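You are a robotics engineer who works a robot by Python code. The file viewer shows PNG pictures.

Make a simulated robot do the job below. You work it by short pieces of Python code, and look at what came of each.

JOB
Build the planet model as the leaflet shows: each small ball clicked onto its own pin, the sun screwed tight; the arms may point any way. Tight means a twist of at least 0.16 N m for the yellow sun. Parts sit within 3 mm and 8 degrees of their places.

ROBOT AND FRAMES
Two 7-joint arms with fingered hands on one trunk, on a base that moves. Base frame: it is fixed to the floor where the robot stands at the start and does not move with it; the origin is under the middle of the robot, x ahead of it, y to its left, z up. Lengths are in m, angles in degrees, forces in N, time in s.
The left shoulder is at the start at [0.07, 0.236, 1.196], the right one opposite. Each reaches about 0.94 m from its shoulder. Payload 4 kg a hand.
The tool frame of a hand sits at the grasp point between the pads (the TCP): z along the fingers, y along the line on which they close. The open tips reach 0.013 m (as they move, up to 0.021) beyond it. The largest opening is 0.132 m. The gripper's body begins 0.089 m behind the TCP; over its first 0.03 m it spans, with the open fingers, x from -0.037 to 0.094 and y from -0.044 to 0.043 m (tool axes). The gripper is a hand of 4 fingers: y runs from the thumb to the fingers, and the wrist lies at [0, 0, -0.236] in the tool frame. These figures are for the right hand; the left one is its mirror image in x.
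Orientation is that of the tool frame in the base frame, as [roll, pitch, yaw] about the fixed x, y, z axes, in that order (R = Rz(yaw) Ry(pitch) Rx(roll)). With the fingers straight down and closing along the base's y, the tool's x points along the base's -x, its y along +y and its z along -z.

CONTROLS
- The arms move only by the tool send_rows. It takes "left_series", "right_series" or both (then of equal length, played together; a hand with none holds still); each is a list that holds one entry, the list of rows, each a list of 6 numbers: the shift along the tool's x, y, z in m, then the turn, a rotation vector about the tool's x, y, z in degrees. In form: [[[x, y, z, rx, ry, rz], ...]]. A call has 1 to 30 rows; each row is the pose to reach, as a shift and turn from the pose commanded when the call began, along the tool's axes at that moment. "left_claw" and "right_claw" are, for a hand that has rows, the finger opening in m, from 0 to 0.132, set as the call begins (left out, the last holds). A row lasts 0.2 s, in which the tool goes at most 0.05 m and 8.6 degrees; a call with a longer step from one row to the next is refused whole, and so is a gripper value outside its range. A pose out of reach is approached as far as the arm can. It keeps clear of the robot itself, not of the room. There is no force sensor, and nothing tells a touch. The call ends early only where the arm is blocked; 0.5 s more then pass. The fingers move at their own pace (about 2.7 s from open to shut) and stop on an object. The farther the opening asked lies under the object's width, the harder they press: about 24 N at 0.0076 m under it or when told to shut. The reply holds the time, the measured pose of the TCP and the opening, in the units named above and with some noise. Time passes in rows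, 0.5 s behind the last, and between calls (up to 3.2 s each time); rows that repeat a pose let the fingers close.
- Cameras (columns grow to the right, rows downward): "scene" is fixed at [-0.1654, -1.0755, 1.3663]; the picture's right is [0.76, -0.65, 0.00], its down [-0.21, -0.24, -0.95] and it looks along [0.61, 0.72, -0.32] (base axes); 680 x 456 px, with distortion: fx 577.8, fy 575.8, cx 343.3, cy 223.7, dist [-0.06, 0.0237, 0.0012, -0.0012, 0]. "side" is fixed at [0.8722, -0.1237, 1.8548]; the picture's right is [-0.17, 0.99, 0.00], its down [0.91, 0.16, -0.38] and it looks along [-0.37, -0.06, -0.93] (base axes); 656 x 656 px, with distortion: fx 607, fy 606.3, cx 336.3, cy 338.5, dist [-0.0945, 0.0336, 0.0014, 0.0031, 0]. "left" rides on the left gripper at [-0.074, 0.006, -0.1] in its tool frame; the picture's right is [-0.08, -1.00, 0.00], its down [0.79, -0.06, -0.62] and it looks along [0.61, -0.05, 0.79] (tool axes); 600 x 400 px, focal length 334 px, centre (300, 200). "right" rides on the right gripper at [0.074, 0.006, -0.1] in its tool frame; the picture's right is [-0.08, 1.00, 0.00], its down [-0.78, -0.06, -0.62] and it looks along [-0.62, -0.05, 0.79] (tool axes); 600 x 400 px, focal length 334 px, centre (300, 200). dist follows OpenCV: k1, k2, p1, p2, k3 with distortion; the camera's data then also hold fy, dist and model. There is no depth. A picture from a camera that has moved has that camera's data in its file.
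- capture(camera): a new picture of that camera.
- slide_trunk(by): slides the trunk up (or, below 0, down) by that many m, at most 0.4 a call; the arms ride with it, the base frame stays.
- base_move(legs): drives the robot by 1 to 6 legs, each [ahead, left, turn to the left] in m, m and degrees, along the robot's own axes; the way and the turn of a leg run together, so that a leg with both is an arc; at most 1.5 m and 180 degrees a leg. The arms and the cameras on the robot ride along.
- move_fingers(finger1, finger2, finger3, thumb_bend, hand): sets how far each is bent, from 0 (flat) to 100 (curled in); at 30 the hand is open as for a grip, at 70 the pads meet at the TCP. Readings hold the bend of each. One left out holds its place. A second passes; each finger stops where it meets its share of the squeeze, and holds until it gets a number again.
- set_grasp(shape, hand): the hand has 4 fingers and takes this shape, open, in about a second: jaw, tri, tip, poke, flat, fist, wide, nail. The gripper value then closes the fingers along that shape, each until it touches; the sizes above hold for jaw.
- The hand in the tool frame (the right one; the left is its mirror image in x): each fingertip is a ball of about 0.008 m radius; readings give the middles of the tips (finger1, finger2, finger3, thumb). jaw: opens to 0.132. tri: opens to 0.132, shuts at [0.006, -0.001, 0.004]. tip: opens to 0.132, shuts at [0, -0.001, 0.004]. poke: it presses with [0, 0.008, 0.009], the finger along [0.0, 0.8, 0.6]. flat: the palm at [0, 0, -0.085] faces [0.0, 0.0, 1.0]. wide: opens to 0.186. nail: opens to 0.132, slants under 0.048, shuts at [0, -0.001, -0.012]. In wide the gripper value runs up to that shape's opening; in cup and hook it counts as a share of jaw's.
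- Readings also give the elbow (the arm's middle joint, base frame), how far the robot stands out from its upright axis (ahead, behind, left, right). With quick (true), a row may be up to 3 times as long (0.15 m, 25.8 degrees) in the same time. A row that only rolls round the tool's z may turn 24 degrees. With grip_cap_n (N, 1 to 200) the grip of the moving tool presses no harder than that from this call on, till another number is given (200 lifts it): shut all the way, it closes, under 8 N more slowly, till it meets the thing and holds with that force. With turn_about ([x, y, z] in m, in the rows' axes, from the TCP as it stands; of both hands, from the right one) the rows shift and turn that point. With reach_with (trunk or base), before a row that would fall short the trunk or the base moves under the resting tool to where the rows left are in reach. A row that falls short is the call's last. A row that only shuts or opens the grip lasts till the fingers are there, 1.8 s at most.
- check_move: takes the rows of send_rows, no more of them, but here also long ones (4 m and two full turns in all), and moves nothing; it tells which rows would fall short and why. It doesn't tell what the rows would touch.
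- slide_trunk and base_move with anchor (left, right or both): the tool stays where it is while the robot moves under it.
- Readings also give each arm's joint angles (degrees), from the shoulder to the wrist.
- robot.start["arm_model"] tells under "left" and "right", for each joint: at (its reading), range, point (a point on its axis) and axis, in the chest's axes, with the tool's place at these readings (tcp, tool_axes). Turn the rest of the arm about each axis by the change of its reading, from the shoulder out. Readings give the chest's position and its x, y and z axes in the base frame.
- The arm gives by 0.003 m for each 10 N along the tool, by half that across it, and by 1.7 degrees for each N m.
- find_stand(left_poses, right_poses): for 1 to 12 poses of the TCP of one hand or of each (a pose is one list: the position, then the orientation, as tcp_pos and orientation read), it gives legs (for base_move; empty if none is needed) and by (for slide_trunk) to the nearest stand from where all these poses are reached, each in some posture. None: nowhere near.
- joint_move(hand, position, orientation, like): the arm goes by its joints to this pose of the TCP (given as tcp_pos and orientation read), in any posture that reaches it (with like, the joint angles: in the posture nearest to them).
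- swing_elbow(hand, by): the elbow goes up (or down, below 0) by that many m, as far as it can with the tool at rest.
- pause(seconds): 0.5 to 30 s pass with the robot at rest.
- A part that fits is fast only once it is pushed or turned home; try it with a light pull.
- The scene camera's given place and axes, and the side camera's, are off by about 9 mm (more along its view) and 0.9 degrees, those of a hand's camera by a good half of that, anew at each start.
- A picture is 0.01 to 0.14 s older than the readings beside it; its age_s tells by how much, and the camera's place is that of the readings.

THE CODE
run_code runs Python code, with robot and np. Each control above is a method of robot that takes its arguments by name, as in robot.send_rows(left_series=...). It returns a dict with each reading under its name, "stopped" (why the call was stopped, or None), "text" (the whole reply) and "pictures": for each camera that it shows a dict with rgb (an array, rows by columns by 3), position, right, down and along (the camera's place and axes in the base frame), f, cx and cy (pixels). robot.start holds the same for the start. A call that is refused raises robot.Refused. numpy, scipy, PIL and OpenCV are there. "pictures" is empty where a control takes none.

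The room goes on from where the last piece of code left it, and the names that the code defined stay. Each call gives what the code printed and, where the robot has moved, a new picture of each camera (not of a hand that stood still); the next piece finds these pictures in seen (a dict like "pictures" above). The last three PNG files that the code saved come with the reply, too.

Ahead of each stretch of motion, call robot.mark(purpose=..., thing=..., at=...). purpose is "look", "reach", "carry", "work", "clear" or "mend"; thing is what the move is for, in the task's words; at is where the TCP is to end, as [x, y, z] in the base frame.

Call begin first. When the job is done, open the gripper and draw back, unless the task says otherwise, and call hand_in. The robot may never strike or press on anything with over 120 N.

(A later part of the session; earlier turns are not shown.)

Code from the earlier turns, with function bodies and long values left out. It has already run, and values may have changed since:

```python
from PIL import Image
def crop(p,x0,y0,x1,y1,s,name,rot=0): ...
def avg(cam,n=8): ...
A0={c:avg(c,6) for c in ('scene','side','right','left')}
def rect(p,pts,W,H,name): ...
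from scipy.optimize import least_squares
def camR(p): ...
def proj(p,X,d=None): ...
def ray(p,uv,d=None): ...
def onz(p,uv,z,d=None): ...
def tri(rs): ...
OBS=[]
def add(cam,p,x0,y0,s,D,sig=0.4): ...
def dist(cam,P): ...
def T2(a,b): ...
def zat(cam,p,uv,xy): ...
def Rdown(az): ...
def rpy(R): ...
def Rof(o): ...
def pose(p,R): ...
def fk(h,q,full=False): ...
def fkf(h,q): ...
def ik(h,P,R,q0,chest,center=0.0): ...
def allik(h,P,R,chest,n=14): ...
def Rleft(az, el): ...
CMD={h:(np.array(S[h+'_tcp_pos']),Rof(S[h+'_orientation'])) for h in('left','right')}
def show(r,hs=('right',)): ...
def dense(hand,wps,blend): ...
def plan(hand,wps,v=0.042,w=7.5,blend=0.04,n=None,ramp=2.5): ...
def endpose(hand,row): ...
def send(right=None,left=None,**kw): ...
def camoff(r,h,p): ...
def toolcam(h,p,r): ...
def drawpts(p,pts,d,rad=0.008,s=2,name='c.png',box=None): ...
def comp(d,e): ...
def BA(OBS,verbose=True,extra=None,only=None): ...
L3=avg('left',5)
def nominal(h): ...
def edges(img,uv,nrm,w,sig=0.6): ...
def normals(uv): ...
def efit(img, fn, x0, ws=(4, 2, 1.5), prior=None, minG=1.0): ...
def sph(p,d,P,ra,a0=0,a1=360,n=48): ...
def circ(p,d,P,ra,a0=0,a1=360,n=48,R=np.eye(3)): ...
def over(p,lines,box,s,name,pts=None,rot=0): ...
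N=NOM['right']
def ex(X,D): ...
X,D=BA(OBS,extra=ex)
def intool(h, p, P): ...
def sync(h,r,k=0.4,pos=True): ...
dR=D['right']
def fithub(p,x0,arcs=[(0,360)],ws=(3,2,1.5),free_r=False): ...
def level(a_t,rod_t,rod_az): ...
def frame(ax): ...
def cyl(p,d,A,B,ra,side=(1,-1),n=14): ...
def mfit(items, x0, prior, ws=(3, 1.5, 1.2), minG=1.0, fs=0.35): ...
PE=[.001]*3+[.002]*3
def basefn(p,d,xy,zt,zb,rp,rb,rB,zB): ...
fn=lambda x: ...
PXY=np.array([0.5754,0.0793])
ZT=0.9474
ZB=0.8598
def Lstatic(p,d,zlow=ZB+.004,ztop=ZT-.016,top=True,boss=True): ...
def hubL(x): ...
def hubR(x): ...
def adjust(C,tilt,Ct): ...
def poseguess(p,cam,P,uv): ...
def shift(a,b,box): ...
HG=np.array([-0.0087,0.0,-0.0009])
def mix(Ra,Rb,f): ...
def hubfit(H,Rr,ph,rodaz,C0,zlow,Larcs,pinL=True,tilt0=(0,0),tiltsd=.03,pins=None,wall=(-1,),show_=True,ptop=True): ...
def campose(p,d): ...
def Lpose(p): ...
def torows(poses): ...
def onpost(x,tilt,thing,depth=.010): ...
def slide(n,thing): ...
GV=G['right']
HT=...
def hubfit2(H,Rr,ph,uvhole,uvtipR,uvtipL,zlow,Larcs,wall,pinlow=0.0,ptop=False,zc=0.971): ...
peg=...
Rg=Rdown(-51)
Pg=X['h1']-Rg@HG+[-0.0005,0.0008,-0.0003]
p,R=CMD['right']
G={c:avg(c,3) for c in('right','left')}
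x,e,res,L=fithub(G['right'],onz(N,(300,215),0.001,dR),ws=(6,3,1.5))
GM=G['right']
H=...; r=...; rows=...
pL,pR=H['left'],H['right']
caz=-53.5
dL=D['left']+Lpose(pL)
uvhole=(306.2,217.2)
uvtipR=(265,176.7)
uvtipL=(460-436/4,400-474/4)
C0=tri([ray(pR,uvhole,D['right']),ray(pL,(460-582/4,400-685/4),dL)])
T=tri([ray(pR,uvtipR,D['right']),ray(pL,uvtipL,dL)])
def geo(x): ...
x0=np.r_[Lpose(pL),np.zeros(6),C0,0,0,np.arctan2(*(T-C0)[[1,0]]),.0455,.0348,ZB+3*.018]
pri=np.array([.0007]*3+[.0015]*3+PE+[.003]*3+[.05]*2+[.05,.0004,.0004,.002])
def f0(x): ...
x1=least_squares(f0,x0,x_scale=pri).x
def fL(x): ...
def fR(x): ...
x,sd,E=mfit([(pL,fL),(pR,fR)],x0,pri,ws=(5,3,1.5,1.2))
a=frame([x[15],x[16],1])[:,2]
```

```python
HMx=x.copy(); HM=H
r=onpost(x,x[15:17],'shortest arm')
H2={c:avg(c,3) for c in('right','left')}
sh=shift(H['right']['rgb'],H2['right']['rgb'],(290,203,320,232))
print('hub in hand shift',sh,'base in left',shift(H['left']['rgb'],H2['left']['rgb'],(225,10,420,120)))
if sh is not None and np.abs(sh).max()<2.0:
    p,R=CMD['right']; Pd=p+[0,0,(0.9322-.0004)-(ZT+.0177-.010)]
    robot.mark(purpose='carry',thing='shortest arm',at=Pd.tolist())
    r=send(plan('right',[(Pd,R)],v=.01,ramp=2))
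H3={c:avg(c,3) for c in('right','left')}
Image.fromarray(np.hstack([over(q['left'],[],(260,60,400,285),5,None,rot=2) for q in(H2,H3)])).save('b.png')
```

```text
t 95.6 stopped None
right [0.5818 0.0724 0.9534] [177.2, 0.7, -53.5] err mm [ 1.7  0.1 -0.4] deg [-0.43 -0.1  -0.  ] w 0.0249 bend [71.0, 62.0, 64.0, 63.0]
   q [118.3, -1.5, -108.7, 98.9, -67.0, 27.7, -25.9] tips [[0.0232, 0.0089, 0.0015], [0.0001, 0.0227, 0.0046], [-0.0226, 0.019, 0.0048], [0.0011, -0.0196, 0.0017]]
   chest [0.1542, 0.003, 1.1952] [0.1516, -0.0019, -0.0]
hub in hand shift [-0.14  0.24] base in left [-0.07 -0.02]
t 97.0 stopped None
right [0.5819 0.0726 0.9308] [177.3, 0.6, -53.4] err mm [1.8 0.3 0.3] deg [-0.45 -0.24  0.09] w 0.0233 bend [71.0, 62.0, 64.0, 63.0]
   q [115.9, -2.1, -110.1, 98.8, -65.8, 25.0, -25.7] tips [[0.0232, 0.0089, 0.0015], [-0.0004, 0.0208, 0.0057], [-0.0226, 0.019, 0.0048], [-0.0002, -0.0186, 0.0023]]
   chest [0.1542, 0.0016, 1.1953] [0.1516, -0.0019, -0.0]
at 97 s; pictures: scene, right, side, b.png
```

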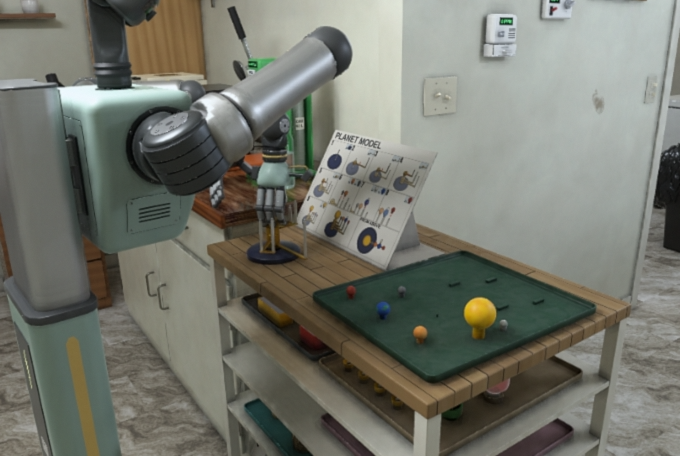

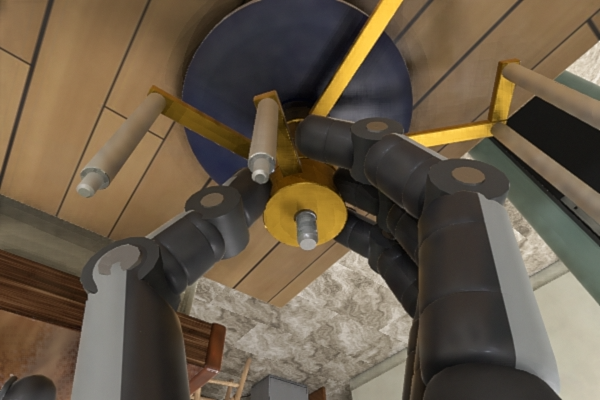

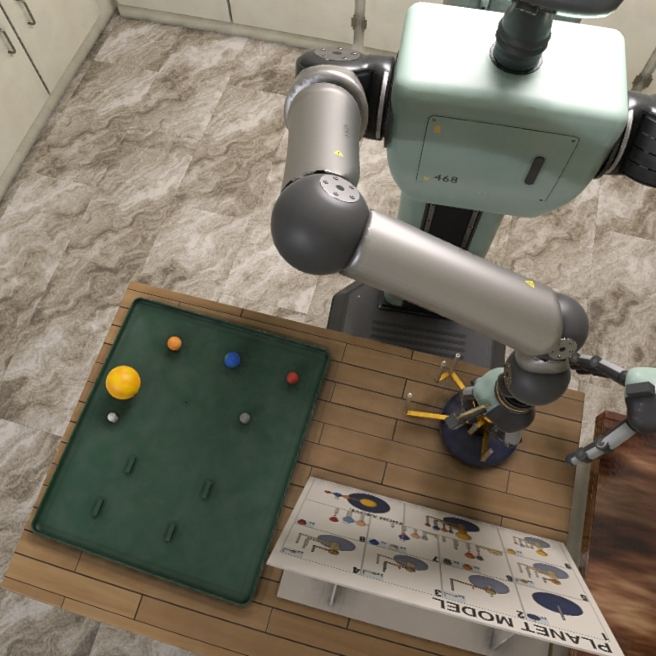

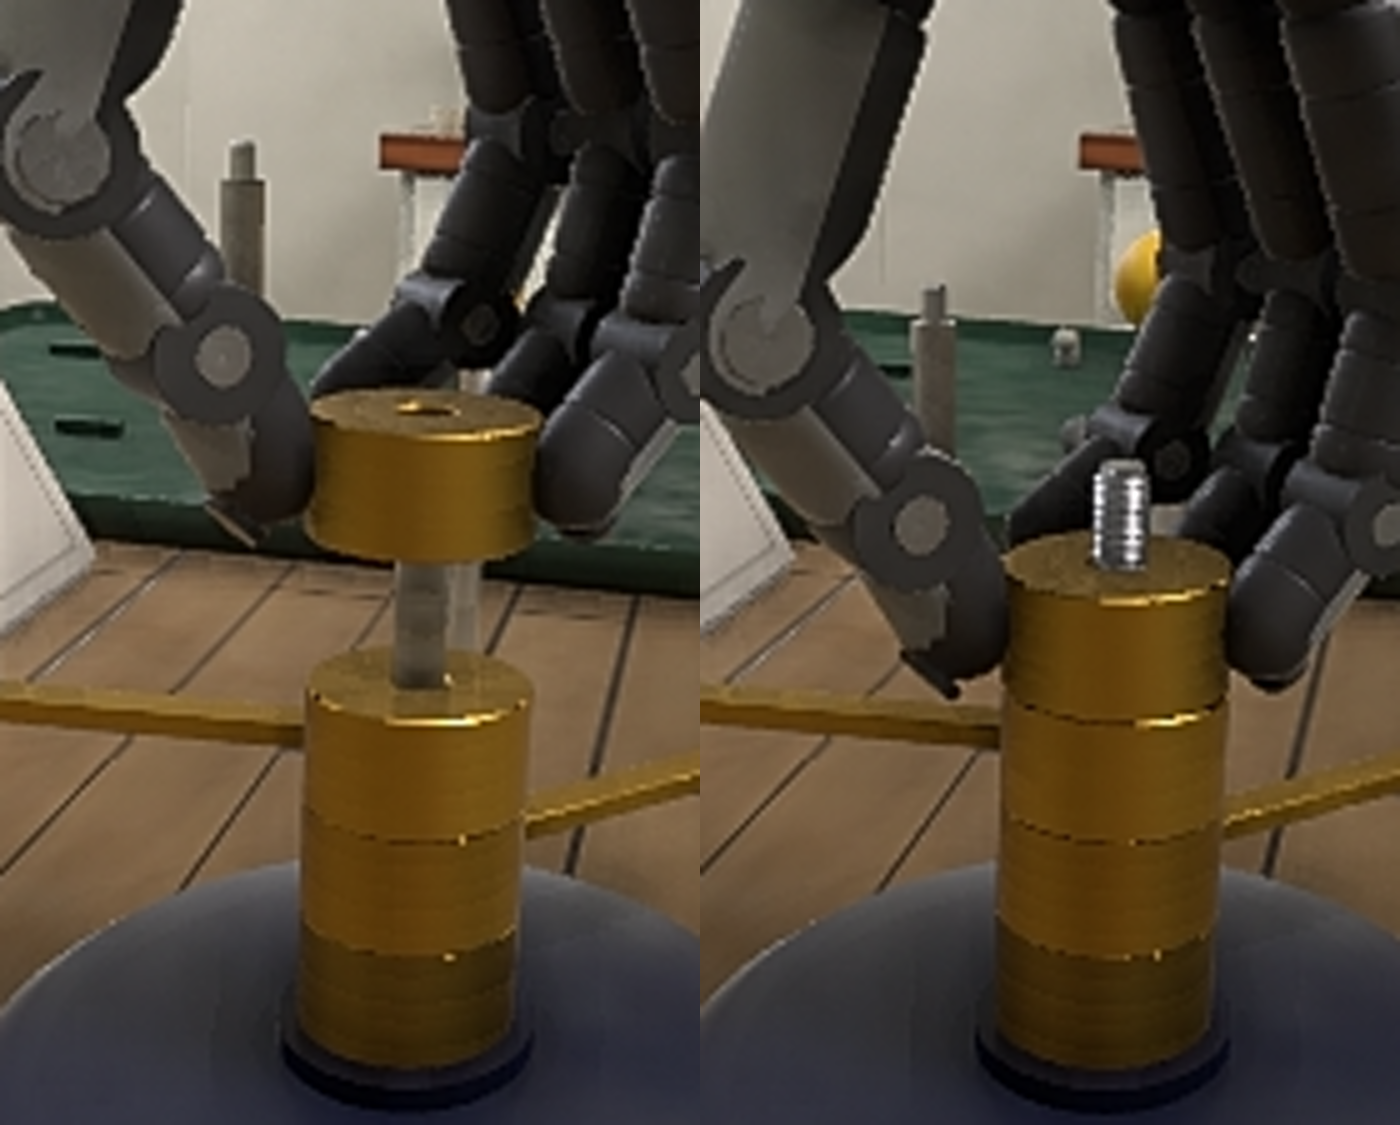

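```python
p,R=CMD['right']
Pu=np.array([0.59,0.03,1.015])
robot.mark(purpose='clear',thing='shortest arm',at=Pu.tolist())
r=send([[0.]*6],right_claw=0.05)
r=send(plan('right',[(p+[0,0,.07],R),(Pu,Rdown(-62))],v=.035,blend=.025))
r=robot.set_grasp(shape='tip',hand='right'); show(r)
U={c:avg(c,4) for c in('right','left','side','scene')}
def sphfit(p,cam,uv,depthP,ra,arc=(0,360),ws=(3,1.5,1.2),fr=True):
    d=D[cam]+p.get('e',0); c,v=ray(p,uv,d); dd=np.linalg.norm(depthP-c); a=np.cross(v,camR(p)[:,0]); a/=np.linalg.norm(a); b=np.cross(v,a)
    fn=lambda x:[sph(p,d,c+v*dd+x[0]*a+x[1]*b,x[2],*arc)]
    x,sd,E=mfit([(p,fn)],[0,0,ra],[.003,.003,.0005 if fr else 1e-5],ws=ws); Q=c+v*dd+x[0]*a+x[1]*b
    return proj(p,Q,d)[0],x[2],fn(x),E[0]
for n,uv,ra in(('grey',(258.7,290),.0085),('red',(314.5,386),.01)):
    uv2,ra2,L,e=sphfit(GM,'right',uv,X[n],ra,(-40,220)); print(n,uv2,ra2,proj(GM,X[n],D['right'])); OBS.append(('right',GM,n,uv2,0.5))
OBS.append(('right',GV,'p2',np.array([170+27/4,455/4]),0.6)); OBS.append(('right',GM,'p1',np.array([170+266/4,672/4]),0.6)); OBS.append(('right',GV,'h1',np.array([192.,357.5]),0.8)); OBS.append(('right',GV,'p1',np.array([175.,373.5]),1.0))
X2,D2=BA(OBS,extra=ex,only=('grey','red','blue','orange','moon','sun','h1','ptop'))
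crop(U['left'],205,40,445,280,5,'a.png',2)
```

```text
t 98.4 stopped None
right [0.5825 0.071  0.9293] [177.2, 0.6, -53.5] err mm [ 2.4 -1.3 -1.2] deg [-0.51 -0.15 -0.  ] w 0.0499 bend [56.0, 55.0, 55.0, 55.0]
   q [115.9, -2.1, -110.1, 98.9, -65.8, 25.0, -25.6] tips [[0.0224, 0.032, 0.0048], [0.0003, 0.0331, 0.0052], [-0.0226, 0.0324, 0.0041], [0.0007, -0.034, 0.0033]]
   chest [0.1546, 0.0019, 1.1955] [0.1517, -0.0019, -0.0]
t 100.2 stopped None
right [0.592  0.0296 1.0162] [179.8, 0.0, -62.3] err mm [ 2.  -0.4  1.2] deg [-0.09  0.18 -0.3 ] w 0.0506 bend [55.0, 55.0, 55.0, 54.0]
   q [124.2, 7.1, -105.2, 104.5, -70.8, 30.1, -19.7] tips [[0.0237, 0.0327, 0.0044], [0.0003, 0.0331, 0.0052], [-0.0226, 0.0324, 0.0041], [0.0007, -0.034, 0.0033]]
   chest [0.1545, 0.0018, 1.1954] [0.1516, -0.0019, -0.0]
t 101.1 stopped None
right [0.5919 0.0294 1.016 ] [179.8, 0.1, -62.3] err mm [ 1.9 -0.6  1. ] deg [-0.01  0.22 -0.3 ] w 0.1312 bend [9.0, 31.0, 7.0, 32.0]
   q [124.2, 7.1, -105.2, 104.5, -70.8, 30.2, -19.8] tips [[0.0232, 0.0964, -0.0064], [0.0002, 0.0734, 0.0063], [-0.0229, 0.0973, -0.0073], [0.0003, -0.0721, 0.0056]]
   chest [0.1545, 0.0016, 1.1954] [0.1516, -0.0019, -0.0]
grey [258.8317 289.7837] 0.008404117599620797 [[255.4498 289.0895]]
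red [314.7356 385.9005] 0.00989169614181209 [[312.366  384.5293]]
scene [ 0.9 -2.4  2.6] [ 0.34 -0.3   0.8 ] sd [2.8 3.1 2.7] [0.14 0.13 0.13]
side [ 0.7 -0.   8.8] [0.35 0.36 0.  ] sd [3.1 3.2 2.1] [0.18 0.17 0.11]
right [ 1.1  0.5 -5.9] [ 0.6  -0.25 -0.24] sd [0.4 0.4 0.8] [0.11 0.11 0.11]
left [-5.7  0.1  2.2] [0.6  0.03 0.28] sd [1.2 1.4 1.3] [0.14 0.13 0.11]
pose noise mm [[0.6, -0.2, 0.1], [-0.0, -0.1, -0.0], [0.0, 0.3, 0.2], [-0.5, -0.8, -0.5], [-0.2, 0.5, 0.3], [0.7, -0.2, -0.0], [-0.1, -0.4, -0.1], [0.4, 0.3, -1.3], [-0.9, -0.5, 0.1]]
blue [ 0.5345 -0.3568  0.8648] sd [0.6 0.6 0.9] res [0.2, 0.1, 0.1, 0.2, 0.3]
grey [ 0.6304 -0.3134  0.859 ] sd [0.5 0.5 0.8] res [0.2, 0.1, 0.1, 0.1, 0.4, 0.1, 0.3, 0.2]
h1 [ 0.6443 -0.3683  0.8622] sd [0.5 0.5 0.8] res [0.1, 0.3, 0.2, 0.2, 0.2, 0.2, 1.8]
moon [ 0.6679 -0.5383  0.8563] sd [0.8 0.9 1.1] res [0.1, 0.1, 0.1]
orange [ 0.5207 -0.466   0.8629] sd [0.6 0.7 1. ] res [0.1, 0.2, 0.1, 0.2]
ptop [0.5751 0.0796 0.9475] sd [0.8 1.  1.1] res [0.2, 0.3, 0.6, 0.2, 0.2]
red [ 0.5478 -0.248   0.8613] sd [0.6 0.6 0.8] res [0.2, 0.2, 0.1, 0.1, 0.2, 0.5, 0.3]
sun [ 0.6142 -0.523   0.8907] sd [0.7 0.7 1. ] res [0.1, 0.1, 0.1, 0.0]
at 101 s; pictures: scene, right, side, a.png
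```

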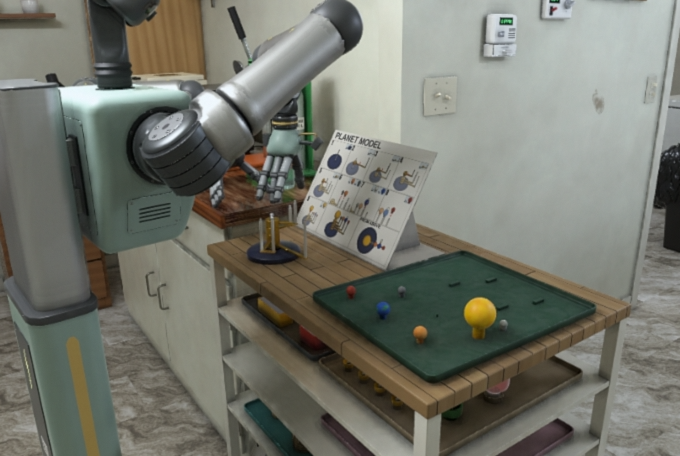

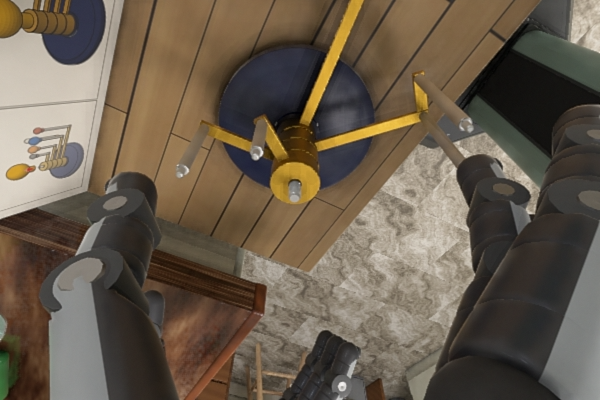

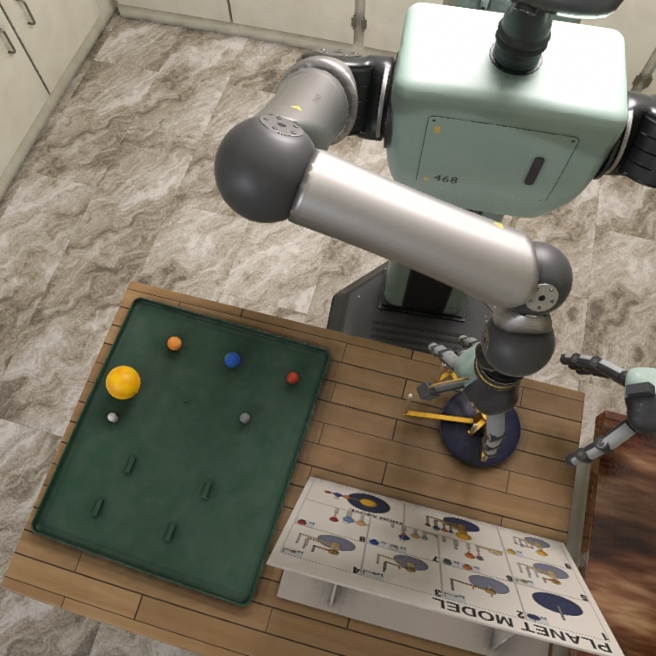

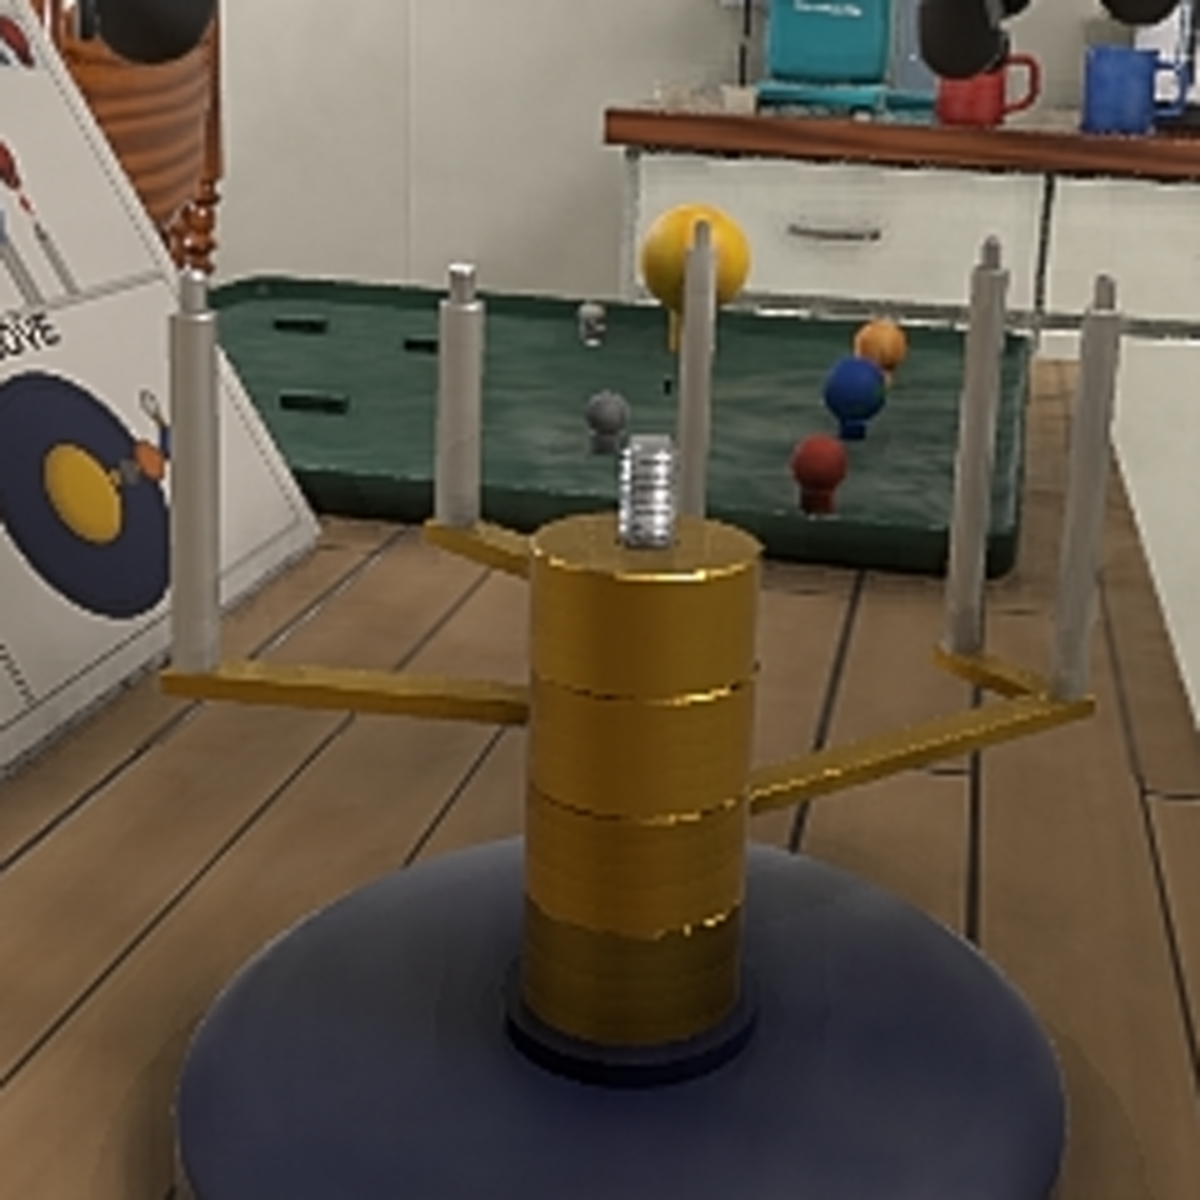

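```python
X,D=X2,D2; dR=D['right']
pl=U['left']; 
def Lfit(pl,extra=True):
    fn=lambda e:[circ(pl,D['left']+e,np.r_[PXY,.853],.0643,a0,a1,10) for a0,a1 in((-180,-120),(-60,0))]+[circ(pl,D['left']+e,np.r_[PXY,ZB],.0198,40,140,14)]+cyl(pl,D['left']+e,np.r_[PXY,.866],np.r_[PXY,.898],.017,side=(-1,),n=10)+cyl(pl,D['left']+e,np.r_[PXY,.894],np.r_[PXY,.928],.017,side=(1,),n=12)+[circ(pl,D['left']+e,np.r_[PXY,ZT],.003,-130,-50,8)]
    e,sd,E=mfit([(pl,fn)],Lpose(pl),[.0007]*3+[.0015]*3,ws=(3,1.5,1.2)); return e,fn(e),E[0]
e,L,E=Lfit(pl); pl['e']=e; print((e-Lpose(pl))*1000)
PINR=dict(merc=.0454,venus=.069,earth=.0972,moon=.1011,mars=.1292)
PIN={}
for n,(u,v) in dict(merc=(462,266),venus=(193,268),earth=(1106,277),moon=(992,238),mars=(703,222)).items():
    c,w=ray(pl,(445-u/5,280-v/5),D['left']+e); ts=np.linspace(.18,.42,2400); Q=c+ts[:,None]*w; rr=np.linalg.norm(Q[:,:2]-PXY,axis=1)
    ok=(Q[:,1]<PXY[1]+.01); k=np.argmin(np.abs(rr-PINR[n])+~ok); PIN[n]=Q[k]; print(n,Q[k],np.degrees(np.arctan2(*(Q[k,:2]-PXY)[::-1])),'right px',proj(U['right'],Q[k],dR),'side px',proj(U['side'],Q[k],D['side']))
BG=np.array([0,-0.0005,0.0045])
Rg=Rdown(-97); Pg=X['grey']-Rg@BG+[-0.0008,0.001,0]
p,R=CMD['right']
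rows=plan('right',[(np.array([0.605,-0.11,1.015]),mix(R,Rg,.5)),(Pg+[0,0.005,.1],Rg),(Pg+[0,0,.04],Rg),(Pg,Rg)],v=0.042,w=8,blend=[.08,.05,.02],ramp=3)
print(len(rows),robot.check_move(right_series=[rows])['text'])
robot.mark(purpose='reach',thing='dark grey ball',at=Pg.tolist())
r=send(rows,right_claw=0.032)
G={c:avg(c,3) for c in('right','left')}
tips=np.array(r['right_fingertips'])
over(G['right'],[sph(N,dR,BG,.0085),sph(N,dR,tips[1],.0074),sph(N,dR,tips[3],.0092)],(200,110,400,260),6,'a.png')
crop(G['left'],260,170,380,260,9,'b.png',2)
```

```text
[-0.078   0.1518  0.3134 -0.3958 -0.0235  0.4326]
merc [0.6097 0.0495 0.9668] -40.95085342983017 right px [[251.5805 155.1272]] side px [[476.3537 425.3284]]
venus [0.6442 0.0741 0.968 ] -4.362226308540472 right px [[175.6473 170.4646]] side px [[491.1524 450.3453]]
earth [0.5021 0.0154 0.9659] -138.89551921637954 right px [[459.5654 173.0183]] side px [[460.0192 355.5995]]
moon [ 0.5205 -0.0056  0.9694] -122.90952897606049 right px [[460.5166 131.1152]] side px [[445.9354 363.6009]]
mars [ 0.5784 -0.0499  0.9646] -88.6570868811456 right px [[411.5497 -26.9263]] side px [[412.6321 395.3871]]
14 every row is in reach
right fingertips at the last pose, as now bent (base frame): [[0.532, -0.324, 0.87], [0.558, -0.304, 0.857], [0.537, -0.278, 0.87], [0.702, -0.322, 0.858]]
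t 105.1 stopped None
right [ 0.6313 -0.3141  0.864 ] [-179.8, 0.0, -97.2] err mm [ 2.2 -1.7  0.5] deg [-0.02 -0.2  -0.2 ] w 0.0321 bend [0.0, 61.0, 2.0, 60.0]
   q [117.0, 52.5, -129.5, 112.7, -67.7, 8.0, -26.6] tips [[0.0227, 0.1041, -0.0133], [-0.0007, 0.0243, 0.0045], [-0.0234, 0.1011, -0.0108], [-0.0004, -0.0251, 0.003]]
   chest [0.1541, -0.0002, 1.1937] [0.1516, -0.0019, -0.0]
at 105 s; pictures: scene, right, side, a.png, b.png
```

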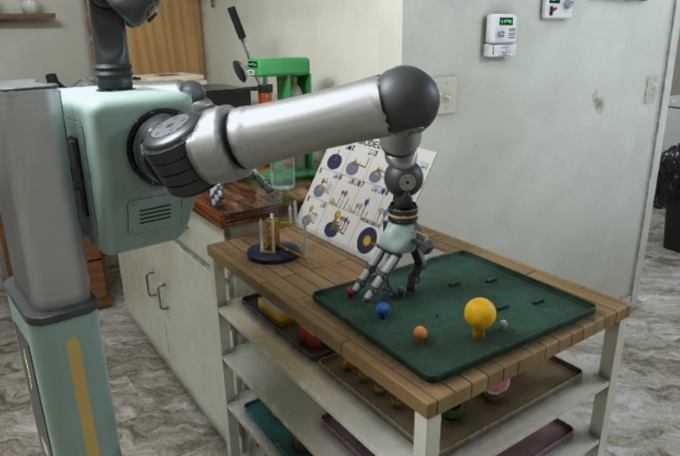

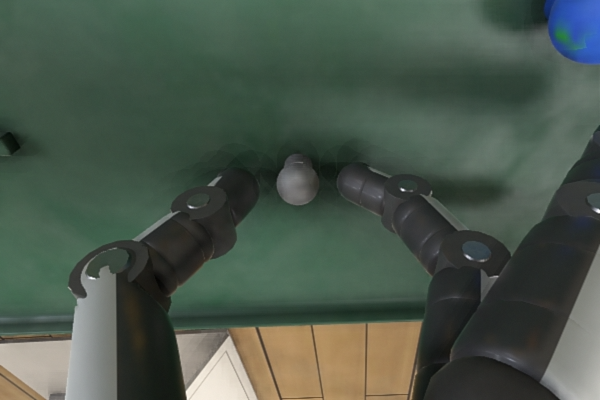

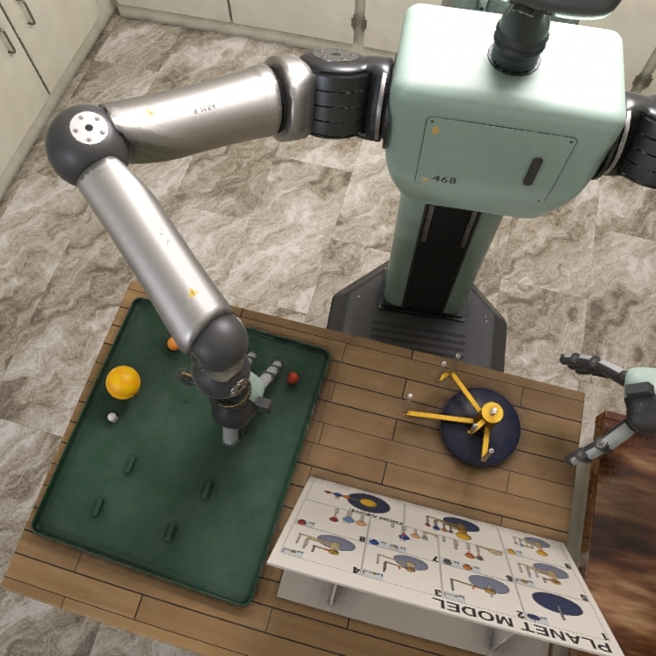

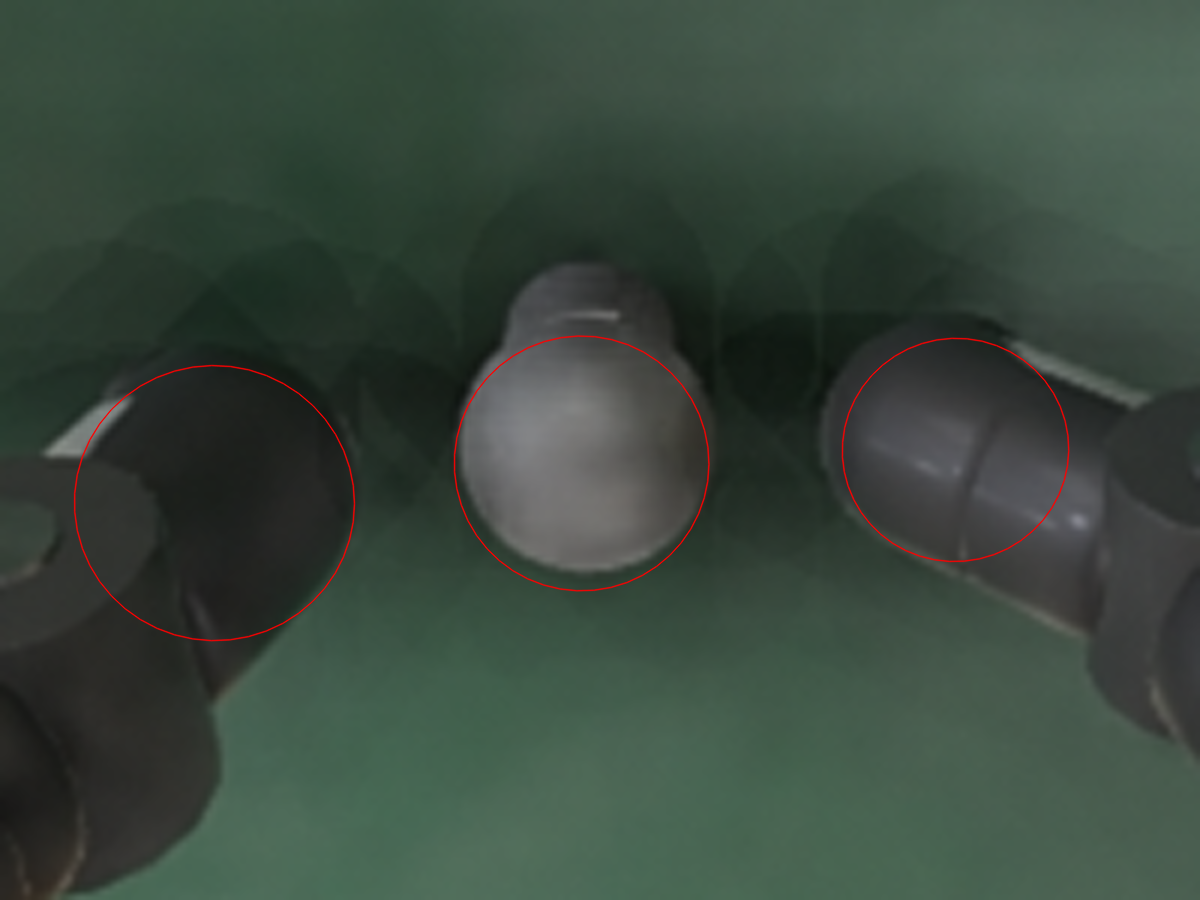

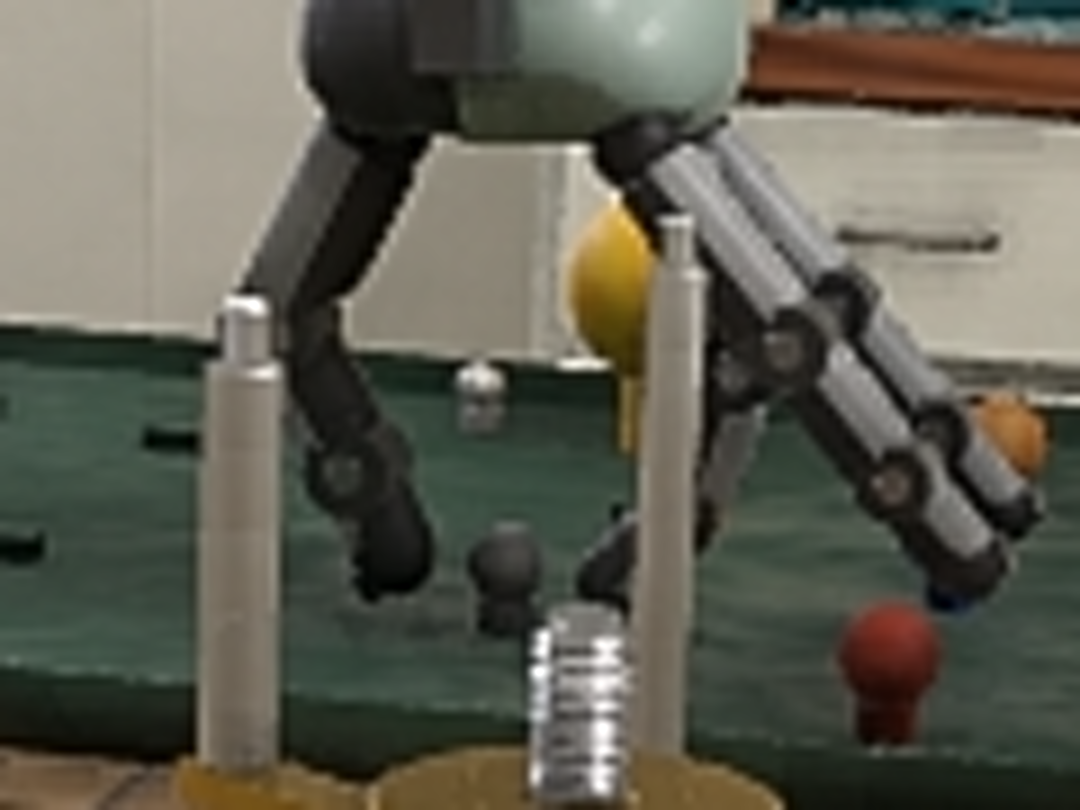

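```python
uv,ra,L,e=sphfit(G['right'],'right',(297.7,184.2),X['grey'],.0085,(-30,210)); print(uv,ra); OBS.append(('right',G['right'],'grey',uv,0.3))
r=send([[.0014,0,0,0,0,0]],right_claw=0.024)
r=send([[0.]*6]*5,right_claw=0.0,grip_cap_n=10)
G1={c:avg(c,3) for c in('right','left')}
crop(G1['right'],200,110,400,260,6,'a.png')
crop(G1['left'],260,170,380,260,9,'b.png',2)
```

```text
[297.9035 184.0455] 0.008460006097610015
t 105.8 stopped None
right [ 0.631  -0.3145  0.864 ] [-179.8, 0.0, -97.2] err mm [ 2.1 -0.7  0.5] deg [-0.02 -0.2  -0.2 ] w 0.0245 bend [4.0, 66.0, 2.0, 63.0]
   q [116.9, 52.7, -129.6, 112.7, -67.7, 8.0, -26.8] tips [[0.0229, 0.1002, -0.0109], [-0.0004, 0.0164, 0.0032], [-0.0234, 0.1011, -0.0108], [0.0003, -0.0189, 0.0023]]
   chest [0.1541, -0.0002, 1.1937] [0.1516, -0.0019, -0.0]
t 107.9 stopped None
right [ 0.631  -0.3145  0.864 ] [-179.8, 0.0, -97.2] err mm [ 2.1 -0.7  0.5] deg [-0.02 -0.2  -0.2 ] w 0.0123 bend [24.0, 68.0, 19.0, 66.0]
   q [116.9, 52.7, -129.6, 112.7, -67.7, 8.0, -26.8] tips [[0.0235, 0.0812, 0.002], [-0.0002, 0.012, 0.0051], [-0.0226, 0.0831, 0.0027], [-0.001, -0.0157, 0.0032]]
   chest [0.1541, -0.0002, 1.1937] [0.1516, -0.0019, -0.0]
at 108 s; pictures: scene, right, side, a.png, b.png
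```

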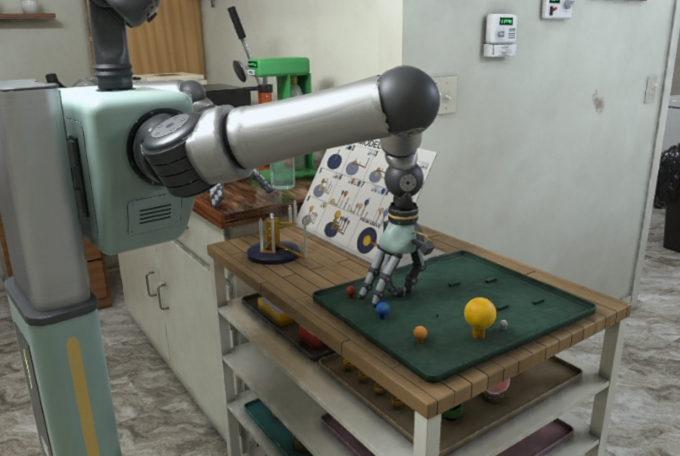

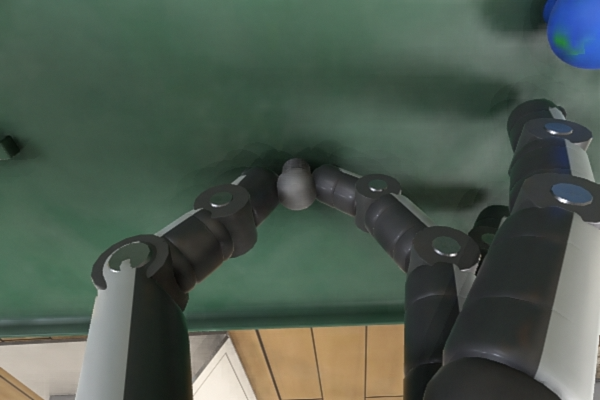

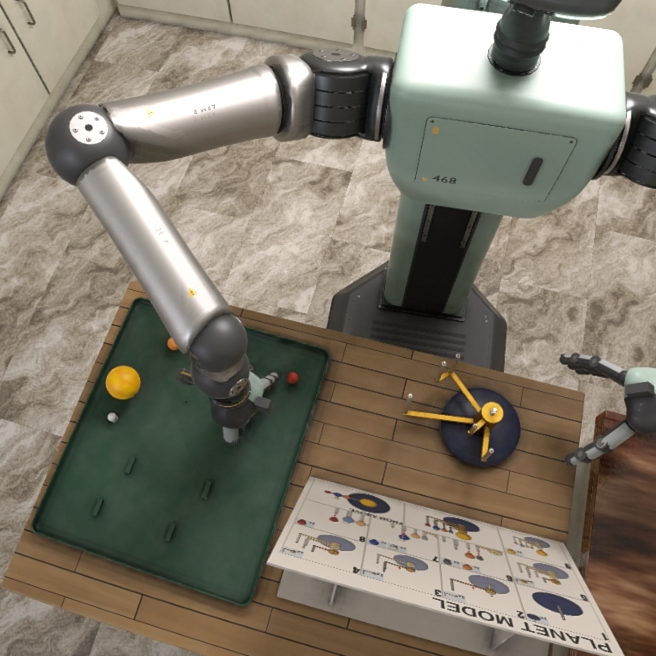

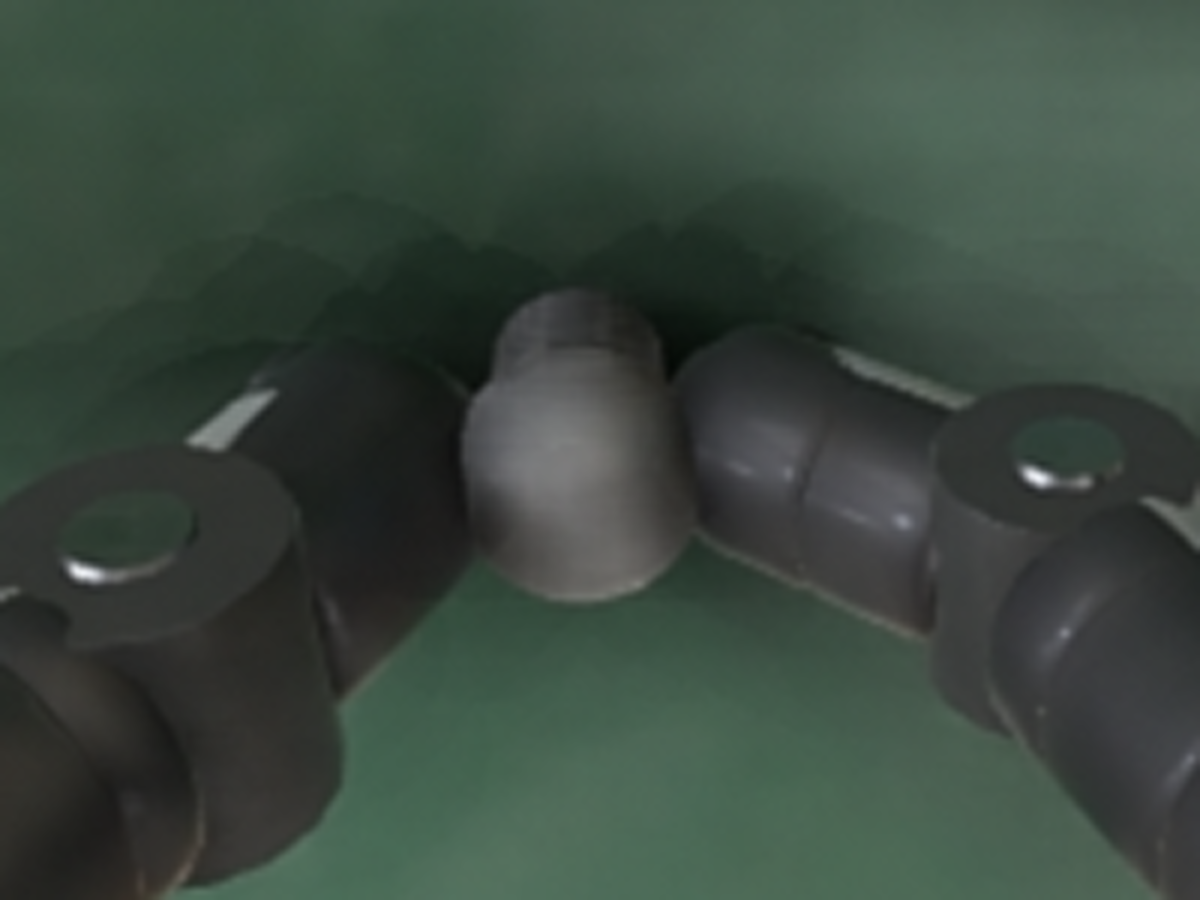

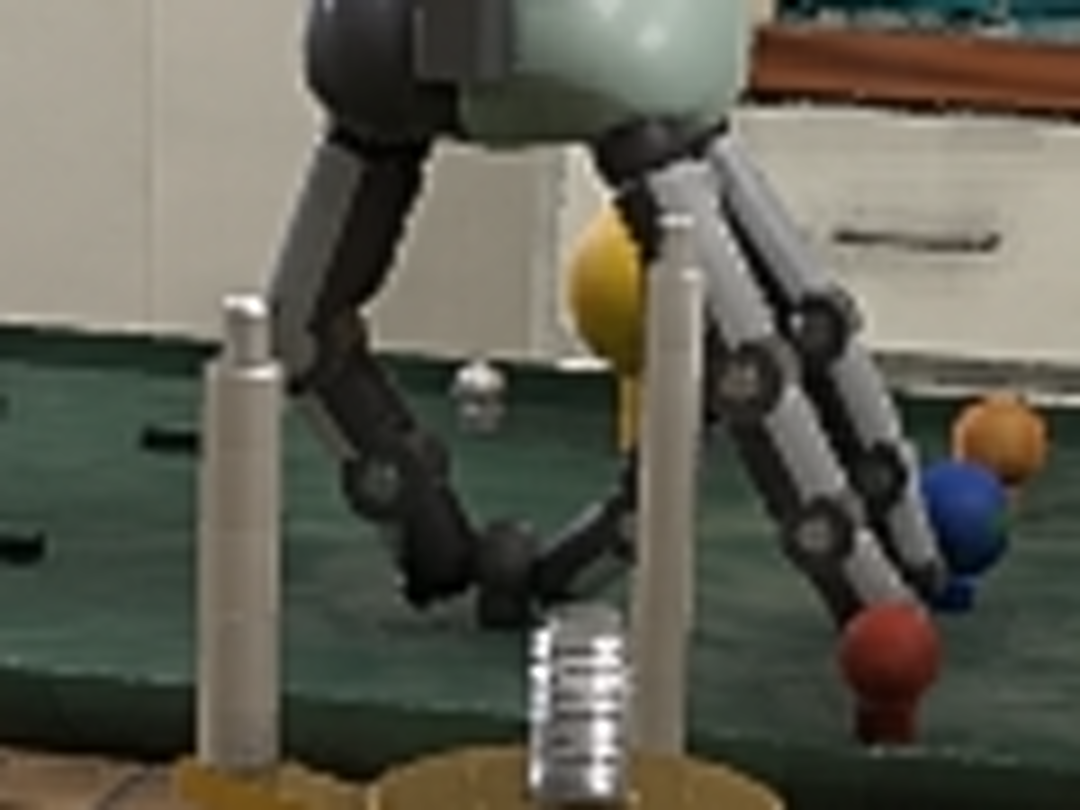

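```python
p0,R0=CMD['right']; Rp=Rdown(-97)
BH=np.array([0,-0.001,0.004]); BIAS=np.array([-0.0028,-0.0005,0.0005])
Ph=PIN['merc']+[0,0,0.007+0.0146]-Rp@BH+BIAS
rows=plan('right',[(p0+[0,0,.04],R0),(np.array([0.625,-0.22,1.0]),R0),(np.array([0.615,-0.05,1.025]),Rp),(Ph+[0,-0.002,0.03],Rp),(Ph,Rp)],v=0.04,blend=[.025,.08,.06,.025],ramp=3.5)
robot.mark(purpose='carry',thing='dark grey ball',at=Ph.tolist())
r=send(rows)
H={c:avg(c,4) for c in('right','left')}
crop(H['right'],230,70,370,230,6,'a.png')
crop(H['left'],305,190,400,275,11,'b.png',2)
```

```text
t 112.0 stopped None
right [0.6085 0.0482 0.9912] [-179.8, 0.0, -97.2] err mm [ 2.6 -1.  -1.7] deg [-0.02 -0.2  -0.2 ] w 0.0124 bend [26.0, 68.0, 19.0, 66.0]
   q [123.9, 2.7, -110.2, 100.1, -65.8, 30.0, 14.9] tips [[0.0229, 0.0781, 0.0026], [-0.0002, 0.012, 0.0051], [-0.0226, 0.0831, 0.0027], [-0.0009, -0.0149, 0.0028]]
   chest [0.1543, 0.0018, 1.1946] [0.1516, -0.0019, -0.0]
at 112 s; pictures: scene, right, side, a.png, b.png
```

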